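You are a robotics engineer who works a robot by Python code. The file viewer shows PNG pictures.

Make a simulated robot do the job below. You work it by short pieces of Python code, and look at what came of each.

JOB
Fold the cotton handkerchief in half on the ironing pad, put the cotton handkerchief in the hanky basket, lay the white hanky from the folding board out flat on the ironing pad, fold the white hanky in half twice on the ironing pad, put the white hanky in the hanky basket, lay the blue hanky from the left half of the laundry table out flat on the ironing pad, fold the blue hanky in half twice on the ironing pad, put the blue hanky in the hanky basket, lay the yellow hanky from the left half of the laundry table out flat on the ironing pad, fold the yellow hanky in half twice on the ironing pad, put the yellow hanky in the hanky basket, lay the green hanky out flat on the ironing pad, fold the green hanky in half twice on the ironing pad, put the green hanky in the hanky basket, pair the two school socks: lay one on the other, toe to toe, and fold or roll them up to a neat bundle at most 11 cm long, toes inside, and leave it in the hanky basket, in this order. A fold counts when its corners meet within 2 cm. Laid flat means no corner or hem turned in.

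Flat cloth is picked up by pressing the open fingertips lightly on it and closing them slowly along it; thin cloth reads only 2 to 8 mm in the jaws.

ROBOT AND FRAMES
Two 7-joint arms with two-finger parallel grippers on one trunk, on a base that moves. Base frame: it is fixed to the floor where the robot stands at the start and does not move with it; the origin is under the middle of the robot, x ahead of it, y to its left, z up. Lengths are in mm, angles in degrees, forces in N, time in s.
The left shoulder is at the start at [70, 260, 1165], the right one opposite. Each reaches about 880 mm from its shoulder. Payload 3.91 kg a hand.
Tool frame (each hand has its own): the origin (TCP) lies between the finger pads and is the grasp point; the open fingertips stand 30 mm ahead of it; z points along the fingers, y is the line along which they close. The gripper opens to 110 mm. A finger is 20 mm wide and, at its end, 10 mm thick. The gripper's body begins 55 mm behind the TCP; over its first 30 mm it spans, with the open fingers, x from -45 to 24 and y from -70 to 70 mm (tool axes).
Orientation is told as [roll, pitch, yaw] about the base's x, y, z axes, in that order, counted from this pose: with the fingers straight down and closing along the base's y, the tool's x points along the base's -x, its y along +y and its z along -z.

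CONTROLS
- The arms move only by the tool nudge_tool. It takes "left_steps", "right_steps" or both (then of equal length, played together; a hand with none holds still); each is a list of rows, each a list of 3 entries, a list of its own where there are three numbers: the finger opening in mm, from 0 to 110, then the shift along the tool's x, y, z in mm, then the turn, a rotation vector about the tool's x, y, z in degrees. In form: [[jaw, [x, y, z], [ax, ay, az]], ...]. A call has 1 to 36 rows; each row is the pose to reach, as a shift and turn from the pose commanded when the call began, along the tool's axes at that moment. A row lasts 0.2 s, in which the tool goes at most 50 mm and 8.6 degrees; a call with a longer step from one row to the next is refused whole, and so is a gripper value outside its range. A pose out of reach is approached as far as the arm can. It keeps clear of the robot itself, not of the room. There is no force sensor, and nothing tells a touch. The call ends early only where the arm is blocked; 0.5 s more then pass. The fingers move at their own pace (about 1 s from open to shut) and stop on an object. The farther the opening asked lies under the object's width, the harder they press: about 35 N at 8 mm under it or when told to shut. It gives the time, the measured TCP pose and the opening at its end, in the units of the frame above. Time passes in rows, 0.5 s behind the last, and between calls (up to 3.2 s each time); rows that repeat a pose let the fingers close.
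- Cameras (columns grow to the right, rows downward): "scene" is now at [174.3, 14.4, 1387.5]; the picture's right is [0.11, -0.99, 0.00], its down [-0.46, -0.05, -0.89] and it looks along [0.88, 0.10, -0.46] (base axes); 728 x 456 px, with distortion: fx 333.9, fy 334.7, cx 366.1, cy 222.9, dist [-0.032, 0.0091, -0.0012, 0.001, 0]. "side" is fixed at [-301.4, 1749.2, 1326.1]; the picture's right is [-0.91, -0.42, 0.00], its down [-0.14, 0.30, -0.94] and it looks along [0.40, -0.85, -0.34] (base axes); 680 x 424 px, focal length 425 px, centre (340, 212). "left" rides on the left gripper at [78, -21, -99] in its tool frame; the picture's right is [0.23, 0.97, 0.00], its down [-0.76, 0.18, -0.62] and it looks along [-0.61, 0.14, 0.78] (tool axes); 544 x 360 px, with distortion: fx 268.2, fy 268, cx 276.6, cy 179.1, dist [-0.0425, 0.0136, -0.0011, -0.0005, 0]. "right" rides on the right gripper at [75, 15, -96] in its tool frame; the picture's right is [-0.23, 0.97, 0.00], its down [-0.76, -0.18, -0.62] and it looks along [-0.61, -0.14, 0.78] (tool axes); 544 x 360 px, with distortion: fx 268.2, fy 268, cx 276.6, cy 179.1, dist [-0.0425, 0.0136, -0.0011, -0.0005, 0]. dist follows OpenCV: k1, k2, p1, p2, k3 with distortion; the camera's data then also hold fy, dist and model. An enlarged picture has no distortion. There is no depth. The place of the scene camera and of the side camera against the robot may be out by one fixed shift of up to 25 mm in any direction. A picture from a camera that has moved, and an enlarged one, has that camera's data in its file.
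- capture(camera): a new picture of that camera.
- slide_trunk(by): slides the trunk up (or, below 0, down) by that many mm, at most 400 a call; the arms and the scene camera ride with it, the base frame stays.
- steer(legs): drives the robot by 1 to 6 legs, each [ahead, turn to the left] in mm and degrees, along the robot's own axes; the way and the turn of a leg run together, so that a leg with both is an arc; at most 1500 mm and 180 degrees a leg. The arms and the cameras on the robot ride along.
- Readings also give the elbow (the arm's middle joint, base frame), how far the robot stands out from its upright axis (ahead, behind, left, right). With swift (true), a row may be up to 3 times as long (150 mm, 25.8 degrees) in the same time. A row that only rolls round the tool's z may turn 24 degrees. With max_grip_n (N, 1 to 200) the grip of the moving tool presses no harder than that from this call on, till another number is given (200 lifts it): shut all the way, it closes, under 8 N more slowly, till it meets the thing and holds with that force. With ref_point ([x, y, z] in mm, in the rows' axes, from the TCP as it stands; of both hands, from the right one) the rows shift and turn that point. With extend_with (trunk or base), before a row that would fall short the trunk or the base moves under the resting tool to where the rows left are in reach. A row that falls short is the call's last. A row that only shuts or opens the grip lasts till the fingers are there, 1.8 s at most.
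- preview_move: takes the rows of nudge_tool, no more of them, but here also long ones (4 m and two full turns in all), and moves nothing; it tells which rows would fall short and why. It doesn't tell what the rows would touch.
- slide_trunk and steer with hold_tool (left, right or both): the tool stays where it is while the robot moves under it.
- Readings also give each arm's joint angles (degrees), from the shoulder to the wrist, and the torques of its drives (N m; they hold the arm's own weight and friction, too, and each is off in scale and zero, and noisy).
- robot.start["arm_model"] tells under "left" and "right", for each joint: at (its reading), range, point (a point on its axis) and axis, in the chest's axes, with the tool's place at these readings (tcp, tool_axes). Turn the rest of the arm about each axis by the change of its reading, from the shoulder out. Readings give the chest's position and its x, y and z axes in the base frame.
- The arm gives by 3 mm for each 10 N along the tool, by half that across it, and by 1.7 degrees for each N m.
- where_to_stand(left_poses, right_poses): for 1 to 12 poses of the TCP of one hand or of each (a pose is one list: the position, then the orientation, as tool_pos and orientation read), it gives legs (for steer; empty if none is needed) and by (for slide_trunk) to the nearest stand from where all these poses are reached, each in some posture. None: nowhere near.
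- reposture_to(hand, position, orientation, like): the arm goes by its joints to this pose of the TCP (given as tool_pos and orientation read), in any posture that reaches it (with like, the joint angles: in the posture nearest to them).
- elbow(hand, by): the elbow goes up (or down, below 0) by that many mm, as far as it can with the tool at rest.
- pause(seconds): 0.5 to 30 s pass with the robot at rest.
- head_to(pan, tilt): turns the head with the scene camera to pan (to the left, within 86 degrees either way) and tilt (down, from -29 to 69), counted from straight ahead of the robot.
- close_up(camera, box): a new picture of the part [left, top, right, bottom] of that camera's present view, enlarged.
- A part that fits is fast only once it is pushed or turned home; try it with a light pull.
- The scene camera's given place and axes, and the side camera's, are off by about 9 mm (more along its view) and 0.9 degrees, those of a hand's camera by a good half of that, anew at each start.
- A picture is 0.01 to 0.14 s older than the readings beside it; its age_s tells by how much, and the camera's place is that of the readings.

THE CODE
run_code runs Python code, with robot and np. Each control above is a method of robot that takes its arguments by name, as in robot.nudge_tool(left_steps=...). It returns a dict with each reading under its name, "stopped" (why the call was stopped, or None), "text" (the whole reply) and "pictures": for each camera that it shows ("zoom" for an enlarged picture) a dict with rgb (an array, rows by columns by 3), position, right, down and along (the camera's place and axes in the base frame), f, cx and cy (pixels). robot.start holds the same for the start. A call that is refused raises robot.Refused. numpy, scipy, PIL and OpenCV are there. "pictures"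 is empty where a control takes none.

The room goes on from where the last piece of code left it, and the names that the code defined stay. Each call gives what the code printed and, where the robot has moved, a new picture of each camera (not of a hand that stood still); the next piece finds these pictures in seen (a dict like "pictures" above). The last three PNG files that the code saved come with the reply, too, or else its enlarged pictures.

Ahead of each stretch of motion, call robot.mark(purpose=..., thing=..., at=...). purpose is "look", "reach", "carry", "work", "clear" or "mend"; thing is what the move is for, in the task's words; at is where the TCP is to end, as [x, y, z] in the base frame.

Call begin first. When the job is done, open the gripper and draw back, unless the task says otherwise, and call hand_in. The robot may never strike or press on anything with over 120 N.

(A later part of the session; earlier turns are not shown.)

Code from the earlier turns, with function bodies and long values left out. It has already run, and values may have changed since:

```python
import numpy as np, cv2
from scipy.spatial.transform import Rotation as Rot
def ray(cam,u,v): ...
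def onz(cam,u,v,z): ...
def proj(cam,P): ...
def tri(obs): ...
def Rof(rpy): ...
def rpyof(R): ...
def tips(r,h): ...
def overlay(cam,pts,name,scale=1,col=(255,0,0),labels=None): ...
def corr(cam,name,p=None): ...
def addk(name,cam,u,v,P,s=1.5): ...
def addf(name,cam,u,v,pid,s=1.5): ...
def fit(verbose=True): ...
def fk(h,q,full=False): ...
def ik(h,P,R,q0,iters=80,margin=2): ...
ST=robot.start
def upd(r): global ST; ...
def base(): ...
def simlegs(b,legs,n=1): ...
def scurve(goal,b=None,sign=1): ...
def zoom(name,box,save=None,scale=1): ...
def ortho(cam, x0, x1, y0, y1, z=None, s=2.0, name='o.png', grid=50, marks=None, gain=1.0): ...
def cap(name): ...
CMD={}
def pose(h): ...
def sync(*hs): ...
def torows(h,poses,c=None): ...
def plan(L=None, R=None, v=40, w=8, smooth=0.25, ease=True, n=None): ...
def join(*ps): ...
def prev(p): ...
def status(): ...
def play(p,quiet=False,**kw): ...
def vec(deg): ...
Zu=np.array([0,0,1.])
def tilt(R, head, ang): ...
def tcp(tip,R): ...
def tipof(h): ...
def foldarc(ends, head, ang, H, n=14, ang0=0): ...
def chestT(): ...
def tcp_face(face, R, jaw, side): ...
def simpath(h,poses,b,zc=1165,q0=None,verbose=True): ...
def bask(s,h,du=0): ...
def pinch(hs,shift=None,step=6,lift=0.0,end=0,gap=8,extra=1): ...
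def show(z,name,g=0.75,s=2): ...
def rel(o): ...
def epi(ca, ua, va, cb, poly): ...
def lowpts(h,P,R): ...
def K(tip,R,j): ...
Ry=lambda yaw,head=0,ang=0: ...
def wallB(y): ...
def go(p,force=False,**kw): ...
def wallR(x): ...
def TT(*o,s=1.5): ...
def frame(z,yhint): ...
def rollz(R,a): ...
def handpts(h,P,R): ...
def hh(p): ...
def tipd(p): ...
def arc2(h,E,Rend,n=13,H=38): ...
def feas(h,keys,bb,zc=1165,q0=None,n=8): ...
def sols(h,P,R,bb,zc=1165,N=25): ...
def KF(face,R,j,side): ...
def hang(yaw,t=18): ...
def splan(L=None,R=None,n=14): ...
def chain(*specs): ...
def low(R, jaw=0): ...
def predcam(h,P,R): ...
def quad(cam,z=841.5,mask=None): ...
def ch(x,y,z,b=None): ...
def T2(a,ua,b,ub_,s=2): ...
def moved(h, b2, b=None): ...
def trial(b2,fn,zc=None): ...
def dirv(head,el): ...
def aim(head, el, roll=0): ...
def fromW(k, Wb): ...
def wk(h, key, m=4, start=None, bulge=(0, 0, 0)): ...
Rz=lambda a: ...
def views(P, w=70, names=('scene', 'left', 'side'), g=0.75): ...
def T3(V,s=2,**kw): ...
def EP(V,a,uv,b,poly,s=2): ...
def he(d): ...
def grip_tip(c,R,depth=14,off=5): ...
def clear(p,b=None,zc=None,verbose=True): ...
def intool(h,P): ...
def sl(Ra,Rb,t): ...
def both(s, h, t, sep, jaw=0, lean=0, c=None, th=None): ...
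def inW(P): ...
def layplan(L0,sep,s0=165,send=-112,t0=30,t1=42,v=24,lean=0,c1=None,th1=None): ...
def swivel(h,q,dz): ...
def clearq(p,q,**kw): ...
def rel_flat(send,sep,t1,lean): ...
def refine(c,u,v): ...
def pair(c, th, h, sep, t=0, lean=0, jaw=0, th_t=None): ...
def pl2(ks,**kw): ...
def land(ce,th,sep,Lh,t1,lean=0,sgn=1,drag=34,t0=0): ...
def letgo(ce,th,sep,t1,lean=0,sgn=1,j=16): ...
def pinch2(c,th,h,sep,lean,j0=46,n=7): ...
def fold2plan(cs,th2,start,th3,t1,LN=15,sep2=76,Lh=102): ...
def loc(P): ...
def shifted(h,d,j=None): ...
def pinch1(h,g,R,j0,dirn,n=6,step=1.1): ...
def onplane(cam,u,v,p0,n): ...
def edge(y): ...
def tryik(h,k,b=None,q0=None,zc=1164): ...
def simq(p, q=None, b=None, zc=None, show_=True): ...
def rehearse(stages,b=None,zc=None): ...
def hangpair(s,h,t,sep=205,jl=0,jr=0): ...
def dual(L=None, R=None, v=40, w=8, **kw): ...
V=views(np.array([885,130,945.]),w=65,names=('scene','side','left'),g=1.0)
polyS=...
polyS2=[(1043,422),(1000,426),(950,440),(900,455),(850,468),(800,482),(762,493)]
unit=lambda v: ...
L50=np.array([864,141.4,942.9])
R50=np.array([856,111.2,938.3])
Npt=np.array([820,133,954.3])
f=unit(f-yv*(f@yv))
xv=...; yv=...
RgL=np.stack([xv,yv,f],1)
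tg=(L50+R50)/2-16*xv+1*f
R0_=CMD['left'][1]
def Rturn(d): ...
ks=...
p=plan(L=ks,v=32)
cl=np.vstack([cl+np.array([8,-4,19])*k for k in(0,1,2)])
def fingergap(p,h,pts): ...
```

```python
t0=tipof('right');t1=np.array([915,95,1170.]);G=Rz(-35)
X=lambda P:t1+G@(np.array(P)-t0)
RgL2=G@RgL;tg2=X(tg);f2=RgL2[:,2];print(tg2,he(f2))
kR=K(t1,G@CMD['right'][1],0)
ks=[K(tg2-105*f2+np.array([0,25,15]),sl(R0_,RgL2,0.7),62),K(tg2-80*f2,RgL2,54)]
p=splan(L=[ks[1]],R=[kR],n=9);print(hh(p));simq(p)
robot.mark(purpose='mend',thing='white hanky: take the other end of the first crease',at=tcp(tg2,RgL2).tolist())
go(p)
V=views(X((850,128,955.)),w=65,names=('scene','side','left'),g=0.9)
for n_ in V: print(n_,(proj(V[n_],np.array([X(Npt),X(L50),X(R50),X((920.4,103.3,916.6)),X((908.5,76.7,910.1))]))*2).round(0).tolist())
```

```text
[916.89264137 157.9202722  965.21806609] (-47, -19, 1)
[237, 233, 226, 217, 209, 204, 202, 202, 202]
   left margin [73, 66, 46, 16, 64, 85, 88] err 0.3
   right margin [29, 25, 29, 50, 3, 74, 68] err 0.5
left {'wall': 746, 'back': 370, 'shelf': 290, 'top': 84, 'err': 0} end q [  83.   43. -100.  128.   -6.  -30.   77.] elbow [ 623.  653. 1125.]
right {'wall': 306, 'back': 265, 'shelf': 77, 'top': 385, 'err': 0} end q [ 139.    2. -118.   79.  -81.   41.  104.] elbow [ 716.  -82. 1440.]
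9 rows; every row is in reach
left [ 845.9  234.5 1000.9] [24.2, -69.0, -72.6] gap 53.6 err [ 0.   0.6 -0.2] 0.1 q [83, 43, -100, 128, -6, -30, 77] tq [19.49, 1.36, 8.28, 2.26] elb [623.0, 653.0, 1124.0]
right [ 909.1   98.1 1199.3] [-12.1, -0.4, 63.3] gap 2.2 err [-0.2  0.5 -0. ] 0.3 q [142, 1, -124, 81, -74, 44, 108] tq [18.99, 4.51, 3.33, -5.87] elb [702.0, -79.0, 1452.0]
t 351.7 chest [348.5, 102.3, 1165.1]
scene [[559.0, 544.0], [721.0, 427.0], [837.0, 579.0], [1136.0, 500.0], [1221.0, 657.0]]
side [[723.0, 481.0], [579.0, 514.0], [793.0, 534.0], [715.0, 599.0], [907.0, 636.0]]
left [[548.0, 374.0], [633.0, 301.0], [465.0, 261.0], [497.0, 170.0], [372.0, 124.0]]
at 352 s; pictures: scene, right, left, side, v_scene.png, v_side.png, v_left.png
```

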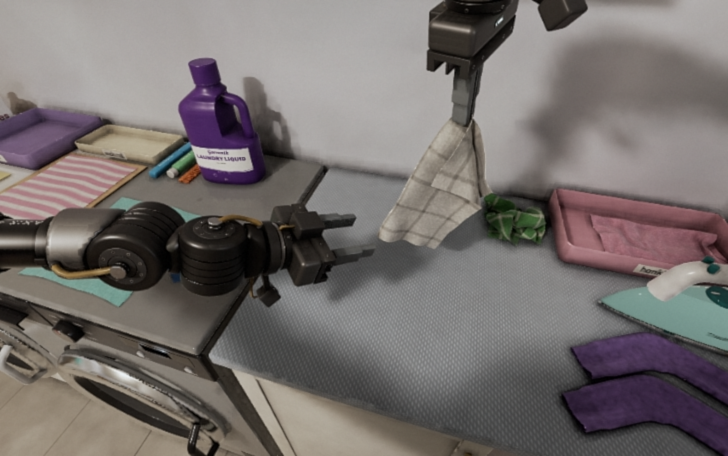

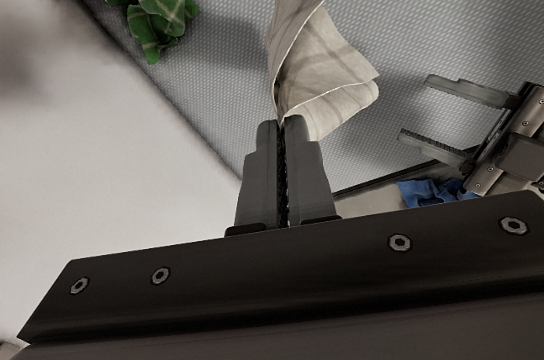

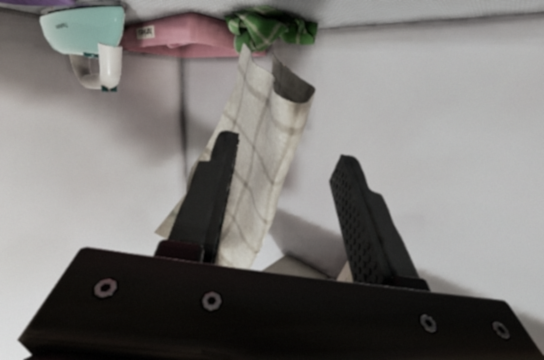

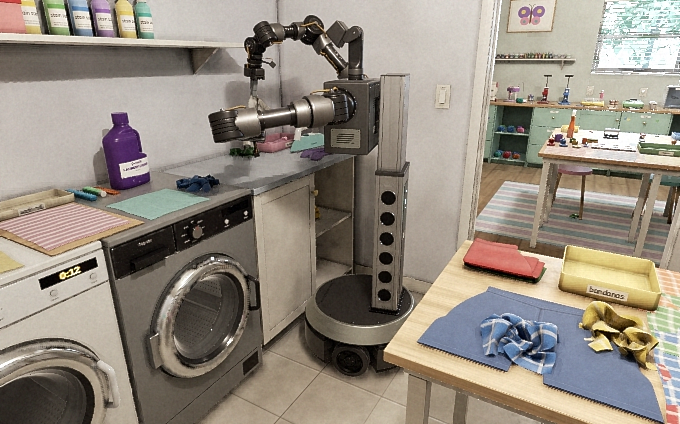

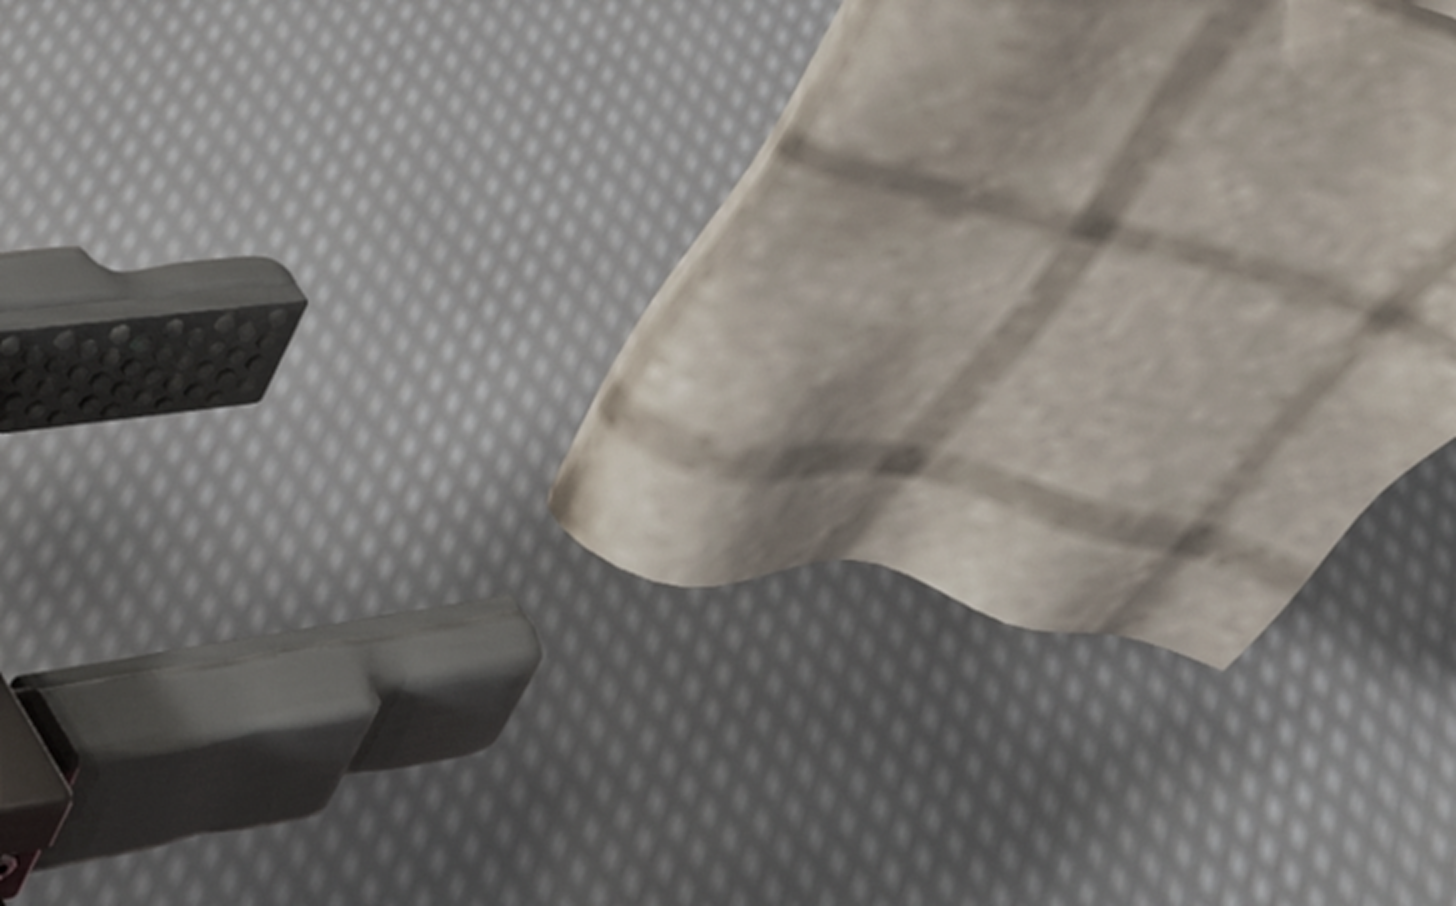

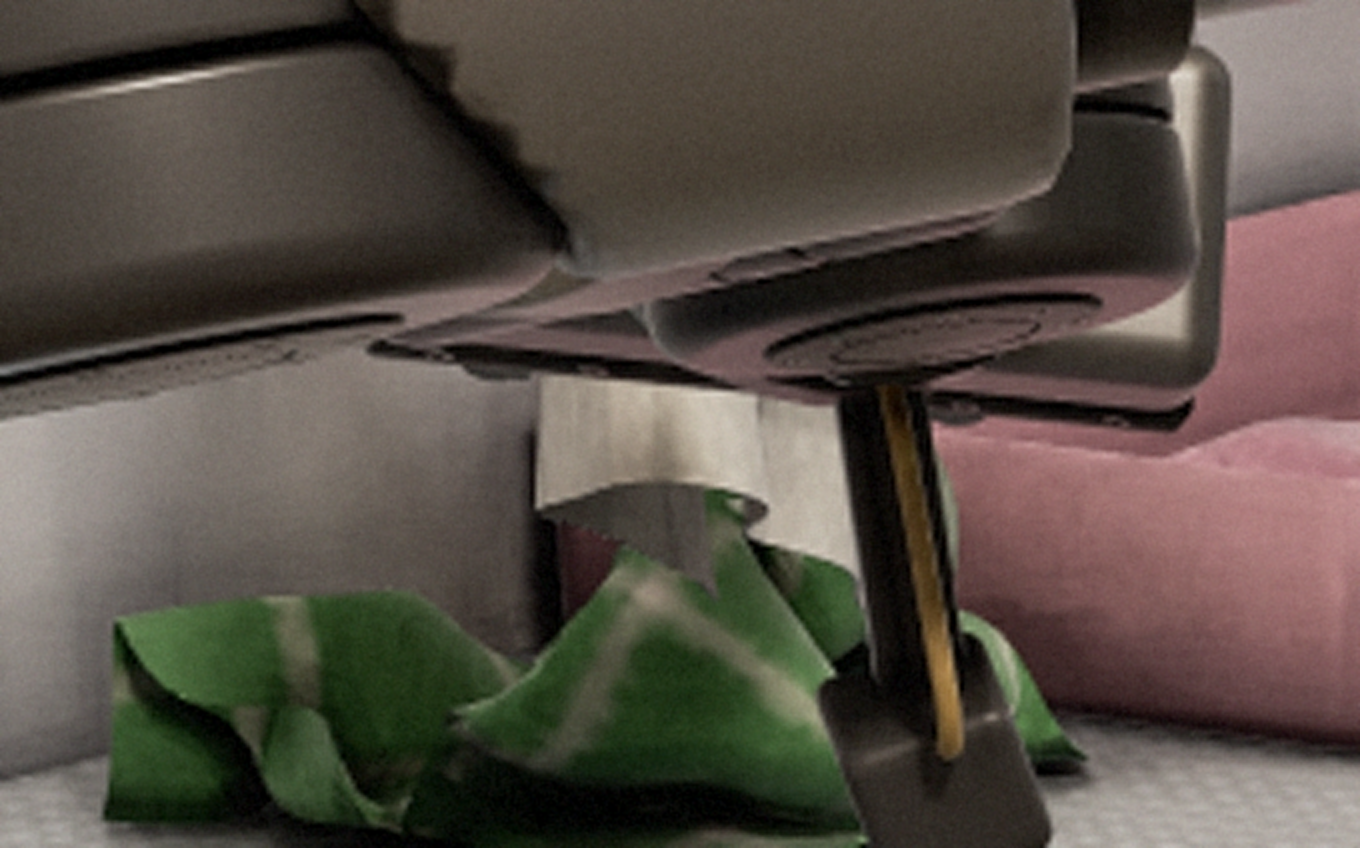

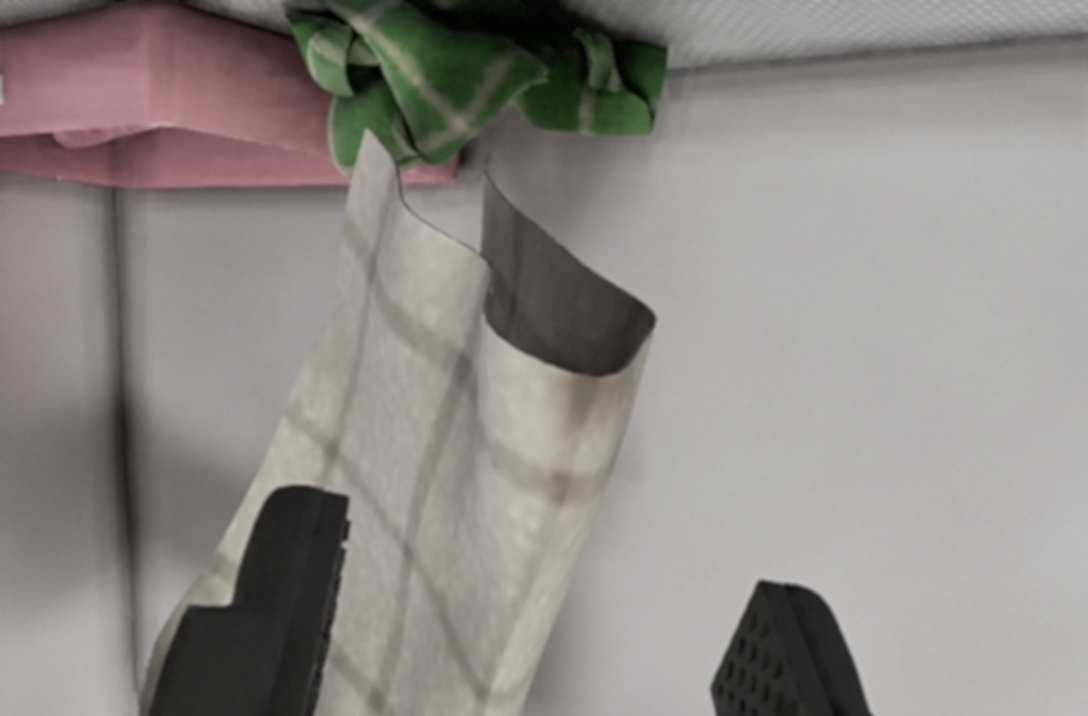

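```python
Nn=T3(V,scene=(570,532),left=(590,375),side=(662,483));print('N',Nn,intool('left',Nn[0]))
polyR=[(590,375),(560,369),(530,357),(505,341),(489,325),(484,305),(490,280),(489,265),(475,250),(445,234),(415,215),(403,195),(398,168),(385,148),(367,128)]
HR=[Nn[0]]
for uv in[(600,556),(640,577),(690,587),(740,582),(790,568),(825,562),(860,561),(910,574),(960,600),(1010,624),(1060,631),(1105,633),(1160,645),(1224,669)]:
    q,e=EP(V,'scene',uv,'left',polyR);HR.append(q);print(uv,q,e,intool('left',q),round(np.linalg.norm(np.diff(HR,axis=0),axis=1).sum()))
polyLs=[(662,483),(630,484),(600,490),(570,500),(545,508),(537,510),(548,519),(580,530),(620,545),(660,563),(690,580),(712,590)]
HL=[Nn[0]]
for uv in[(612,372),(630,360),(645,338),(655,319),(640,302),(600,277),(560,247),(522,213),(485,170)]:
    q,e=EP(V,'left',uv,'side',polyLs);HL.append(q);print(uv,q,e,intool('left',q),round(np.linalg.norm(np.diff(HL,axis=0),axis=1).sum()))
# crossings of the 23 mm line
print(T3(V,scene=(612,408),left=(560,487)),T3(V,scene=(903,460),left=(463,365)),T3(V,scene=(1194,541),left=(377,272)))
```

```text
N (array([893.7, 193.3, 962.9]), [3.1, 1.5, 2.1]) [16.3  4.3 71.7]
(600, 556) [886.8 186.8 961.9] 0.7 [15.7 -5.2 72.1] 10
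(640, 577) [886.  180.9 959.7] 0.6 [15.8 -9.9 76.3] 16
(690, 587) [889.2 174.  955.9] 0.1 [ 16.7 -12.5  84.4] 24
(740, 582) [896.3 167.5 951.1] 0.3 [ 18.2 -12.   95.1] 35
(790, 568) [902.2 160.8 949.5] 0.2 [ 16.7 -12.  104. ] 44
(825, 562) [905.9 156.  948.1] 0.2 [ 16.  -12.5 110.2] 50
(860, 561) [908.3 151.1 946.8] 0.5 [ 15.3 -14.  115.5] 56
(910, 574) [909.6 143.6 944.4] 0.1 [ 14.8 -18.1 122.3] 64
(960, 600) [908.7 135.9 941.4] 0.4 [ 15.1 -24.2 128. ] 72
(1010, 624) [909.3 128.2 937.3] 0.2 [ 16.2 -29.2 135.1] 81
(1060, 631) [913.8 120.7 932.8] 0.4 [ 17.4 -31.3 144.6] 91
(1105, 633) [917.9 113.9 929.5] 0.3 [ 17.7 -33.  153. ] 100
(1160, 645) [921.4 105.3 925.1] 0.4 [ 18.5 -36.5 162.7] 110
(1224, 669) [923.3  95.1 920.1] 4.3 [ 19.5 -42.3 172.6] 121
(612, 372) [896.6 195.7 963.6] 0.1 [16.1  8.1 71.7] 4
(630, 360) [904.6 192.5 962. ] 0.1 [15.7 11.9 79.6] 13
(645, 338) [915.9 186.2 958.8] 0.2 [15.3 15.9 92.3] 26
(655, 319) [898.4 201.5 955.3] 0.1 [25.7 11.9 71.6] 49
(640, 302) [934.3 169.6 952.9] 0.1 [ 13.1  18.4 117.6] 98
(600, 277) [894.3 193.3 950. ] 0.0 [28.2  2.8 76.3] 144
(560, 247) [973.4 111.2 941.4] 0.1 [ -0.3   9.  186.9] 258
(522, 213) [1011.1   59.5  930. ] 0.1 [-11.4   2.8 250.6] 323
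(485, 170) [1087.1  -38.8  907. ] 0.1 [-31.6  -5.8 375. ] 450
(array([895.6, 187.5, 982.5]), [0.4, 0.4]) (array([909.9, 146.9, 966.8]), [0.3, 0.3]) (array([920.5, 104.2, 950. ]), [1.4, 1.4])
at 352 s; pictures: none, as the robot has not moved
```

```python
P_,R_=pose('left')
for xo in(15,16.5):
    HL=[np.array([xo,4.3,71.7])]
    for uv in[(612,372),(630,360),(645,338),(655,319),(640,302),(600,277),(560,247),(522,213),(485,170)]:
        q=intool('left',onplane(V['left'],uv[0]/2,uv[1]/2,P_+R_[:,0]*xo,R_[:,0]));HL.append(q);print(xo,uv,q,round(np.linalg.norm(np.diff(HL,axis=0),axis=1).sum()))
print(T3(V,left=(485,170),side=(712,590)),intool('left',T3(V,left=(485,170),side=(712,590))[0]))
for uv in[(537,510),(712,590)]:
    print('side',uv,intool('left',onplane(V['side'],uv[0]/2,uv[1]/2,P_+R_[:,2]*(108 if uv[0]<600 else 178),R_[:,2])))
```

```text
15 (612, 372) [15.   8.7 74.6] 5
15 (630, 360) [15.  12.3 81.5] 13
15 (645, 338) [15.  16.1 93.2] 25
15 (655, 319) [ 15.   19.2 104.1] 37
15 (640, 302) [ 15.   17.1 111.5] 44
15 (600, 277) [ 15.   10.  120.4] 56
15 (560, 247) [ 15.    2.6 133.1] 70
15 (522, 213) [ 15.   -5.  150.3] 89
15 (485, 170) [ 15.  -13.4 177.5] 118
16.5 (612, 372) [16.5  7.9 70.7] 4
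16.5 (630, 360) [16.5 11.4 77.4] 11
16.5 (645, 338) [16.5 15.2 88.9] 23
16.5 (655, 319) [16.5 18.1 99.5] 34
16.5 (640, 302) [ 16.5  16.1 106.7] 42
16.5 (600, 277) [ 16.5   9.2 115.4] 53
16.5 (560, 247) [ 16.5   2.  127.8] 67
16.5 (522, 213) [ 16.5  -5.5 144.6] 86
16.5 (485, 170) [ 16.5 -13.7 171.1] 113
(array([964.2,  92.8, 924.2]), [0.6, 0.6]) [ 10.5 -12.2 199.2]
side (537, 510) [ 15.7  21.6 108. ]
side (712, 590) [ 14.3 -10.2 178. ]
at 352 s; pictures: none, as the robot has not moved
```

```python
P_,R_=pose('left')
Rg3=R_@Rot.from_euler('x',11.5,degrees=True).as_matrix();tg3=P_+R_@np.array([0,-1.5,117]);f3=Rg3[:,2]
ks=[K(P_+R_@np.array([0,5,73]),sl(R_,Rg3,0.7),54),K(tg3,Rg3,54)]
k=K(tg3,Rg3,0)
p=chain(lambda:plan(L=ks,v=24),lambda:{'left':[(k[0],k[1],36),(k[0],k[1],16),k,k]})
simq(p);go(p)
V=views(tg3,w=80,names=('scene','right','left'),g=0.9)
```

```text
left margin [86, 54, 47, 20, 76, 90, 94] err 0.4
left {'wall': 711, 'back': 311, 'shelf': 334, 'top': 60, 'err': 0} end q [  83.   31. -100.  107.   -8.  -10.   78.] elbow [ 674.  596. 1116.]
9 rows; every row is in reach
left [905.3 177.8 972.3] [12.5, -69.0, -72.5] gap 2.4 err [-0.6  0.9 -0.6] 0.1 q [83, 32, -101, 107, -7, -10, 78] tq [22.98, 0.64, 9.52, 1.64] elb [674.0, 597.0, 1117.0]
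right [ 909.    98.1 1199.5] [-12.1, -0.4, 63.3] gap 2.2 err [-0.3  0.5  0.2] 0.3 q [142, 1, -124, 81, -74, 44, 108] tq [18.78, 4.15, 3.06, -6.01] elb [702.0, -79.0, 1452.0]
t 357.1 chest [348.4, 102.3, 1164.7]
at 357 s; pictures: scene, left, side, v_scene.png, v_right.png, v_left.png
```

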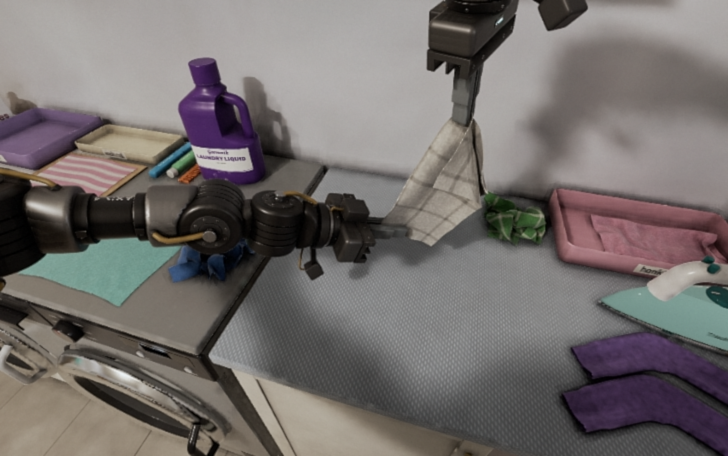

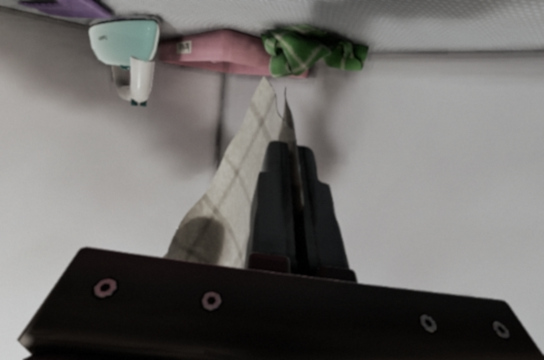

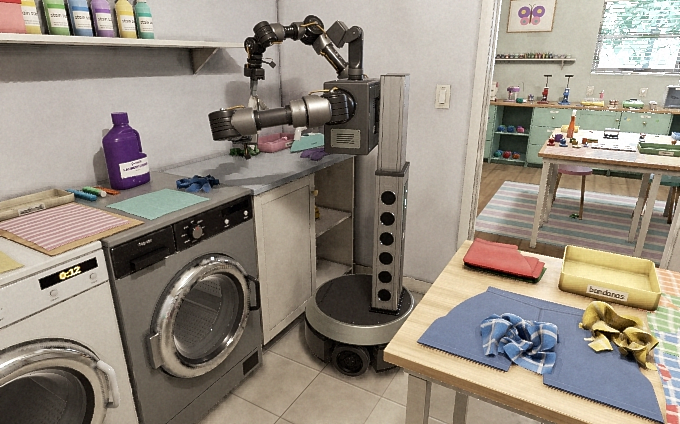

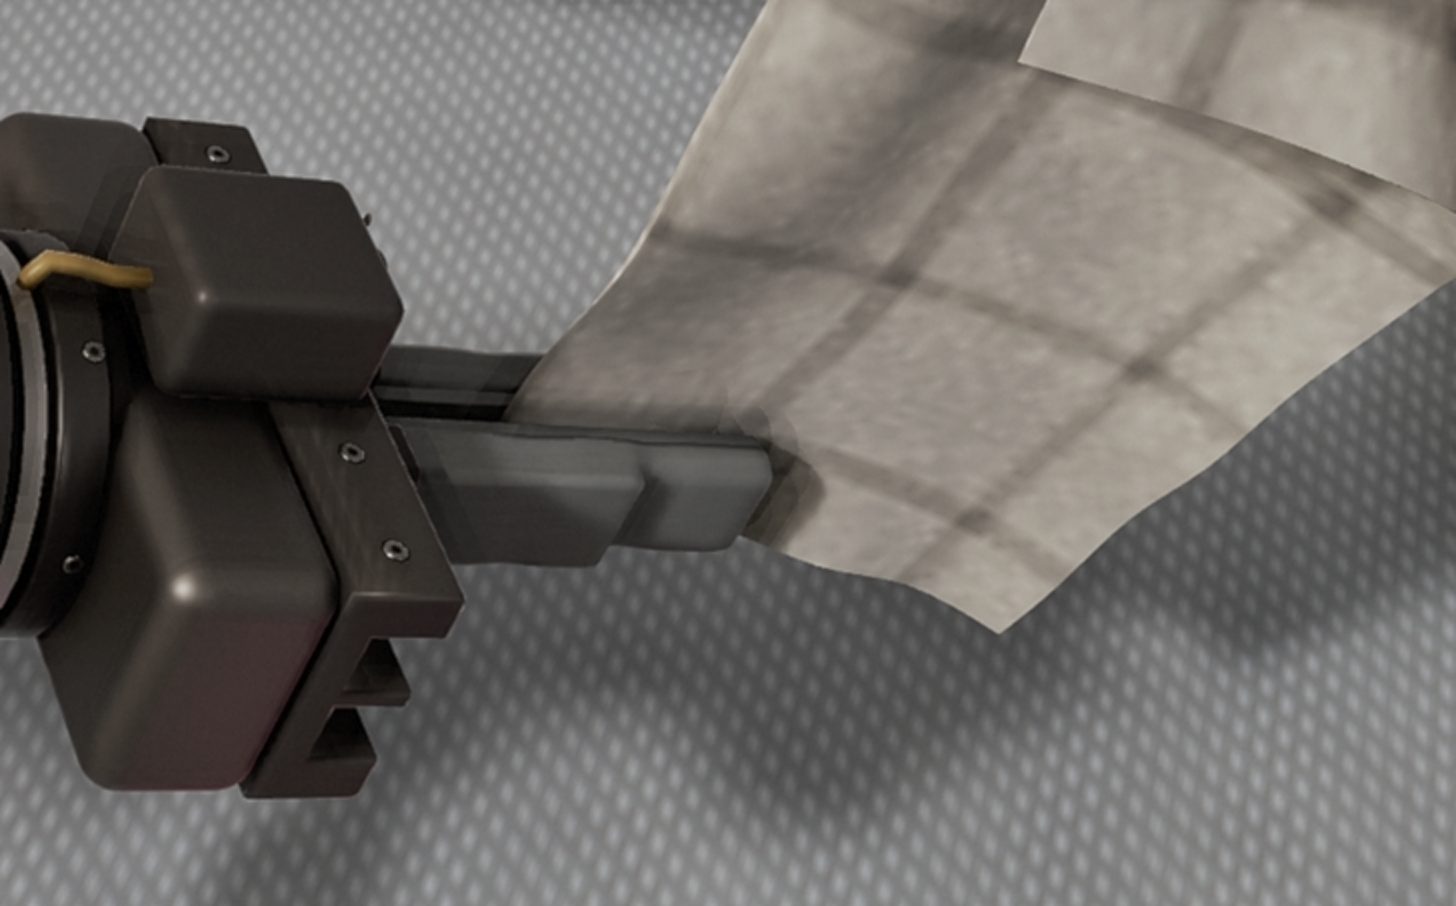

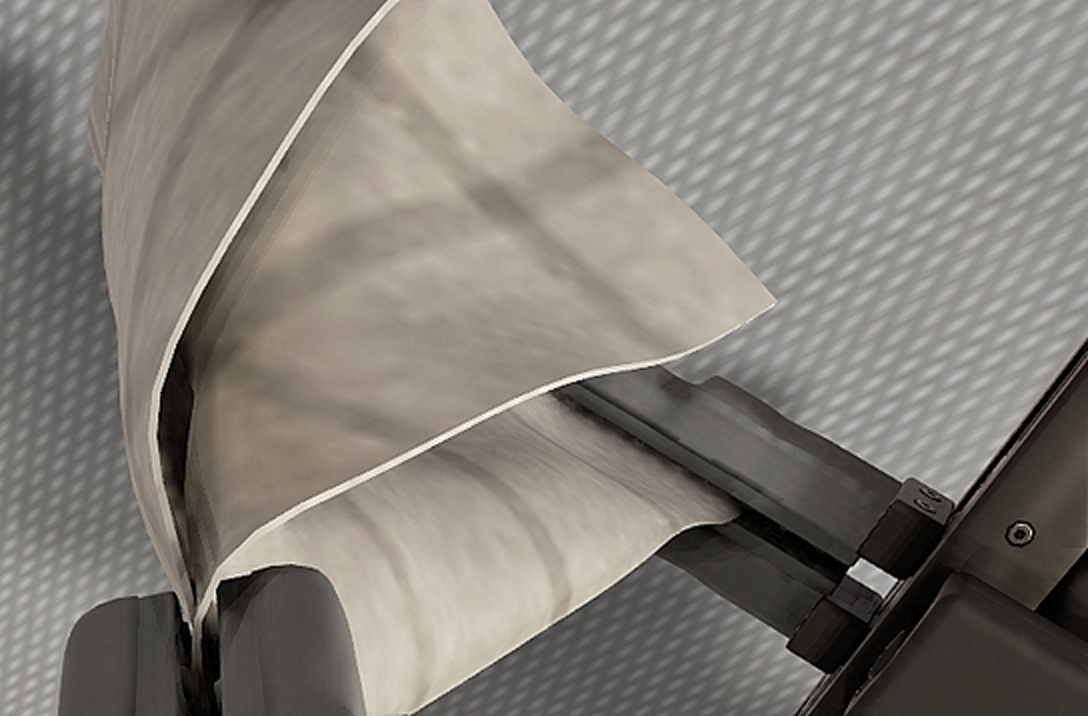

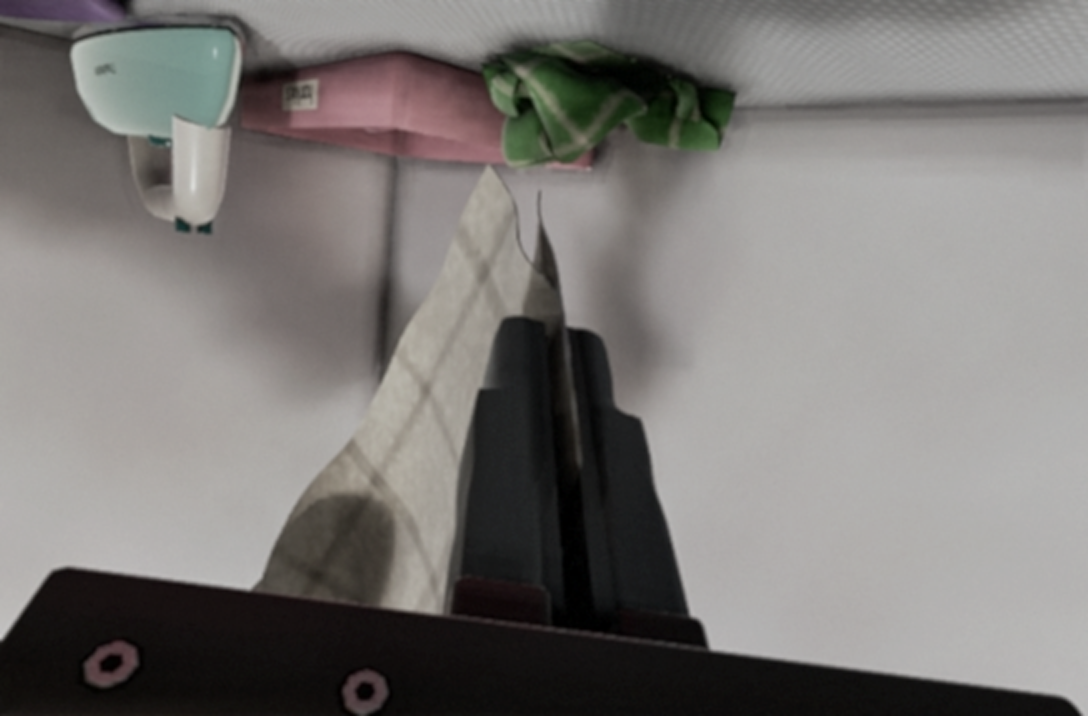

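```python
PT={'left':np.array([15,0,-22.]),'right':np.array([1,0,7.])}   # crease ends in the tool frames
def cpt(h): P,R=CMD[h];return P+R@PT[h]
print(cpt('left'),cpt('right'),np.linalg.norm(cpt('left')-cpt('right')))
def creasepair(T0,th,s,h,t,Lc,leans=(0,0),dep=52,jaw=0):
    # T0: xy where the middle of the line of the deep tips is to end; s,h: offset and height of that line
    u=vec(th);v=vec(th+90);mid=np.array([T0[0],T0[1],840.])+u*s+Zu*h-dep*dirv(th,t-90);out=[]
    for h_,sg,l in zip(('left','right'),(1,-1),leans):
        R=tilt(tilt(Ry(th-90*sg),th-90*sg,l),th,t);out.append((mid+v*sg*Lc/2-R@PT[h_],R,jaw))
    return out
def landpath(Lh=70,drag=34):
    D=Lh+drag;return [(D+8,Lh+20,0),(D-14,Lh+2,0.1),(D-42,Lh-16,0.25),(D*0.42,Lh*0.48,0.6),(18,20,0.9),(0,10,1)]
def level(k1,m=4):
    # turn the crease from its present line to that of the keys k1, its length kept
    a0,b0=cpt('left'),cpt('right');a1,b1=[k[0]+k[1]@PT[h] for k,h in zip(k1,('left','right'))];ks=[]
    for f in np.linspace(0,1,m+1)[1:]:
        mid=(a0+b0)/2*(1-f)+(a1+b1)/2*f;d=unit(unit(a0-b0)*(1-f)+unit(a1-b1)*f);L=np.linalg.norm(a1-b1)-6*np.sin(np.pi*f)
        RL,RR=sl(CMD['left'][1],k1[0][1],f),sl(CMD['right'][1],k1[1][1],f)
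        ks.append(((mid+d*L/2-RL@PT['left'],RL,0),(mid-d*L/2-RR@PT['right'],RR,0)))
    return ks
th=-4;T0=(850,205);Lc=240;lp=landpath()
def pageturn(h,T0,th,half=107,hmax=92,end=(0,0,12),p0=48,p1=50):
    # keys for the hand h that holds one end deep; T0: middle of the tip line
    sg=1 if h=='left' else -1;u=vec(th);v=vec(th+90)*sg;c=np.array([T0[0],T0[1],840.]);ks=[]
    for y,z,pit,rl in[(0.9,0.42,38,68),(0.55,0.82,28,38),(0,1,24,0),(-0.5,0.82,30,-38),(-0.83,0.45,40,-70)]:
        ks.append(K(c+v*y*half+Zu*z*hmax+u*end[0]*(1-y)/2,aim(th,-pit,-sg*rl),0))
    ks.append(K(c-v*(half+end[1])+u*end[0]+Zu*end[2],aim(th,-p1,sg*90),0))
    return ks
st=[('level',lambda:pl2(level(creasepair(T0,th,lp[0][0],lp[0][1]+10,15,Lc,(0,36))),v=34)),
('land',lambda:pl2([creasepair(T0,th,s,h,15+27*f,Lc,(0,36)) for s,h,f in lp],v=22)),
('away',lambda:plan(R=[shifted('right',(-30,-90,70),20)])),
('turn',lambda:plan(L=pageturn('left',T0,th)))]
rehearse(st)
```

```text
[893.64731139 199.71679244 966.61082498] [ 910.21276504   96.12961855 1192.4901388 ] 249.05055965012383
level 11 rows, hh 155
left {'wall': 716, 'back': 245, 'shelf': 169, 'top': 66, 'err': 0} end q [ 113.    7. -123.   82.  -56.   14.   63.] elbow [ 718.  453. 1300.]
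right {'wall': 183, 'back': 244, 'shelf': 83, 'top': 157, 'err': 0} end q [ 113.   36. -120.  111.  -32.    0.   85.] elbow [ 794. -286. 1280.]
   left margin [57, 30, 24, 37, 28, 101, 93] err 0.3
   right margin [29, 27, 25, 33, 13, 74, 60] err 0.3
land 10 rows, hh 164
left {'wall': 788, 'back': 247, 'shelf': 176, 'top': 22, 'err': 0} end q [ 104.   15. -130.  125.  -51.  -50.   89.] elbow [ 721.  505. 1235.]
right {'wall': 182, 'back': 245, 'shelf': 170, 'top': 25, 'err': 0} end q [  89.   33. -120.  139.  -21.  -68.   63.] elbow [ 820. -265. 1141.]
   left margin [58, 31, 17, 19, 29, 65, 83] err 0.3
   right margin [58, 55, 23, 5, 53, 47, 87] err 0.2
away 5 rows, hh 175
right {'wall': 94, 'back': 329, 'shelf': 270, 'top': 36, 'err': 51} end q [ 115.   49. -146.  144.   -0.  -39.   49.] elbow [ 752. -371. 1251.]
   right margin [55, 58, 0, 0, 63, 47, 108] err 51.3
turn 25 rows, hh -20
left {'wall': 529, 'back': 402, 'shelf': 261, 'top': 22, 'err': 43} end q [ 104.  -20. -120.  107.  -70.  -34.  -64.] elbow [ 734.  275. 1232.]
   left margin [57, 0, 0, 11, 0, 43, 59] err 42.5
at 357 s; pictures: none, as the robot has not moved
```

```python
def traceq(p,h,q,b=None,zc=None):
    b=base() if b is None else b; zc=ST['chest position'][2] if zc is None else zc
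    A=Rz(b[2]);c=np.array([b[0],b[1],zc]);out=[]
    for P,R,_ in p[h]:
        q,e=ik(h,A.T@(np.array(P)-c),A.T@R,q,margin=0.3);out.append((q,e,c+A@fk(h,q,True)[2][3]))
    return out
def testturn(T0,th,verbose=False,**kw):
    sv=dict(CMD);q=np.array(ST['left_joint angles'],float);qr=np.array(ST['right_joint angles'],float)
    try:
        for f in(lambda:pl2(level(creasepair(T0,th,lp[0][0],lp[0][1]+10,15,Lc,(0,36))),v=34),lambda:pl2([creasepair(T0,th,s,h,15+27*f,Lc,(0,36)) for s,h,f in lp],v=22)):
            p=f();q=traceq(p,'left',q)[-1][0];qr=traceq(p,'right',qr)[-1][0]
            for h in p: CMD[h]=p[h][-1][:2]
        tr=traceq(plan(L=pageturn('left',T0,th,**kw)),'left',q)
        print(T0,th,'right q4',round(qr[3]),'max err',round(max(t[1] for t in tr)),'end',tr[-1][0].round(0),tr[-1][2].round(0))
        if verbose:
            for t in tr: print(t[0].round(0),round(t[1]),t[2].round(0))
    finally: CMD.update(sv)
for T0_,th_ in(((900,215),-4),((900,260),-4),((900,240),-20),((940,240),-4),((940,240),-20)): testturn(T0_,th_)
testturn((900,240),-10,True)
```

```text
(900, 215) -4 right q4 131 max err 0 end [ 112.  -23. -133.  101.  -49.  -27.  -71.] [ 720.  261. 1272.]
(900, 260) -4 right q4 127 max err 0 end [ 113.  -17. -136.  107.  -46.  -31.  -72.] [ 727.  295. 1281.]
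(900, 240) -20 right q4 131 max err 0 end [ 118.  -18. -144.  115.  -25.  -36.  -88.] [ 716.  293. 1307.]
(940, 240) -4 right q4 122 max err 0 end [ 115.  -23. -142.   97.  -37.  -23.  -75.] [ 717.  264. 1284.]
(940, 240) -20 right q4 125 max err 0 end [ 117.  -17. -147.  107.  -20.  -30.  -94.] [ 719.  299. 1303.]
(900, 240) -10 right q4 131 max err 0 end [ 113.  -18. -136.  109.  -42.  -32.  -78.] [ 725.  293. 1284.]
[ 104.   25. -132.  115.  -29.  -41.   51.] 0 [ 691.  567. 1229.]
[ 104.   25. -133.  117.  -26.  -46.   43.] 0 [ 690.  568. 1231.]
[ 105.   26. -134.  119.  -23.  -50.   34.] 0 [ 688.  571. 1232.]
[ 105.   25. -135.  121.  -20.  -54.   26.] 0 [ 690.  568. 1235.]
[ 106.   24. -136.  122.  -18.  -57.   19.] 0 [ 694.  559. 1239.]
[ 106.   22. -137.  123.  -16.  -61.   11.] 0 [ 698.  551. 1243.]
[ 107.   21. -138.  124.  -13.  -64.    3.] 0 [ 701.  542. 1246.]
[ 108.   18. -139.  125.  -13.  -67.   -2.] 0 [ 708.  527. 1253.]
[ 108.   14. -139.  126.  -18.  -69.   -2.] 0 [ 715.  505. 1260.]
[ 109.   11. -138.  126.  -27.  -71.    0.] 0 [ 722.  481. 1266.]
[ 109.    7. -135.  126.  -41.  -72.    6.] 0 [ 729.  456. 1265.]
[ 108.    3. -132.  125.  -54.  -72.   11.] 0 [ 735.  430. 1261.]
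[ 108.   -1. -132.  125.  -61.  -71.   12.] 0 [ 738.  406. 1263.]
[ 109.   -4. -133.  124.  -62.  -68.    8.] 0 [ 738.  385. 1268.]
[ 110.   -7. -133.  124.  -62.  -66.    2.] 0 [ 737.  367. 1272.]
[ 111.   -9. -134.  123.  -63.  -63.   -3.] 0 [ 735.  349. 1276.]
[ 111.  -11. -134.  122.  -61.  -61.  -11.] 0 [ 733.  336. 1279.]
[ 112.  -12. -134.  120.  -58.  -58.  -21.] 0 [ 732.  330. 1282.]
[ 112.  -13. -134.  119.  -54.  -55.  -31.] 0 [ 731.  325. 1283.]
[ 113.  -14. -134.  118.  -52.  -51.  -40.] 0 [ 729.  318. 1285.]
[ 113.  -15. -134.  116.  -50.  -47.  -49.] 0 [ 728.  308. 1286.]
[ 113.  -16. -135.  114.  -47.  -43.  -58.] 0 [ 727.  304. 1286.]
[ 113.  -17. -135.  112.  -44.  -38.  -68.] 0 [ 726.  301. 1286.]
[ 113.  -17. -136.  110.  -43.  -34.  -75.] 0 [ 725.  295. 1285.]
[ 113.  -18. -136.  109.  -42.  -32.  -78.] 0 [ 725.  293. 1284.]
at 357 s; pictures: none, as the robot has not moved
```

```python
T0=(900,255);th=-8;Lc=241
k1=creasepair(T0,th,lp[0][0],lp[0][1]+10,12,Lc,(0,36))
p=pl2(level(k1),v=30);print(hh(p))
robot.mark(purpose='mend',thing='white hanky: level the first crease to lay the strip down again',at=k1[0][0].tolist())
go(p)
V=views((cpt('left')+cpt('right'))/2-Zu*55,w=130,names=('scene','side','right','left'),g=0.9)
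```

```text
[167, 161, 157, 155, 156, 156, 158, 161, 162, 164, 165]
left {'wall': 720, 'back': 186, 'shelf': 136, 'top': 66, 'err': 0} end q [ 111.    2. -134.   59.  -52.   31.   47.] elbow [ 731.  424. 1280.]
right {'wall': 239, 'back': 205, 'shelf': 81, 'top': 158, 'err': 0} end q [ 112.   27. -119.   98.  -32.    6.   90.] elbow [ 812. -231. 1279.]
11 rows; every row is in reach
left [1019.3  345.   968.8] [12.1, 0.0, -97.9] gap 2.4 err [-0.1  0.2 -0.5] 0.1 q [110, 3, -129, 58, -56, 28, 44] tq [28.96, 2.74, 4.51, -4.38] elb [732.0, 428.0, 1272.0]
right [982.  118.8 996.8] [-14.8, -35.4, 90.5] gap 2.2 err [ 0.3  0.3 -0.2] 0.3 q [112, 27, -120, 98, -31, 6, 90] tq [23.29, -0.83, 7.1, -2.94] elb [812.0, -231.0, 1279.0]
t 360.1 chest [348.4, 102.1, 1163.8]
at 360 s; pictures: scene, right, left, side, v_side.png, v_right.png, v_left.png
```

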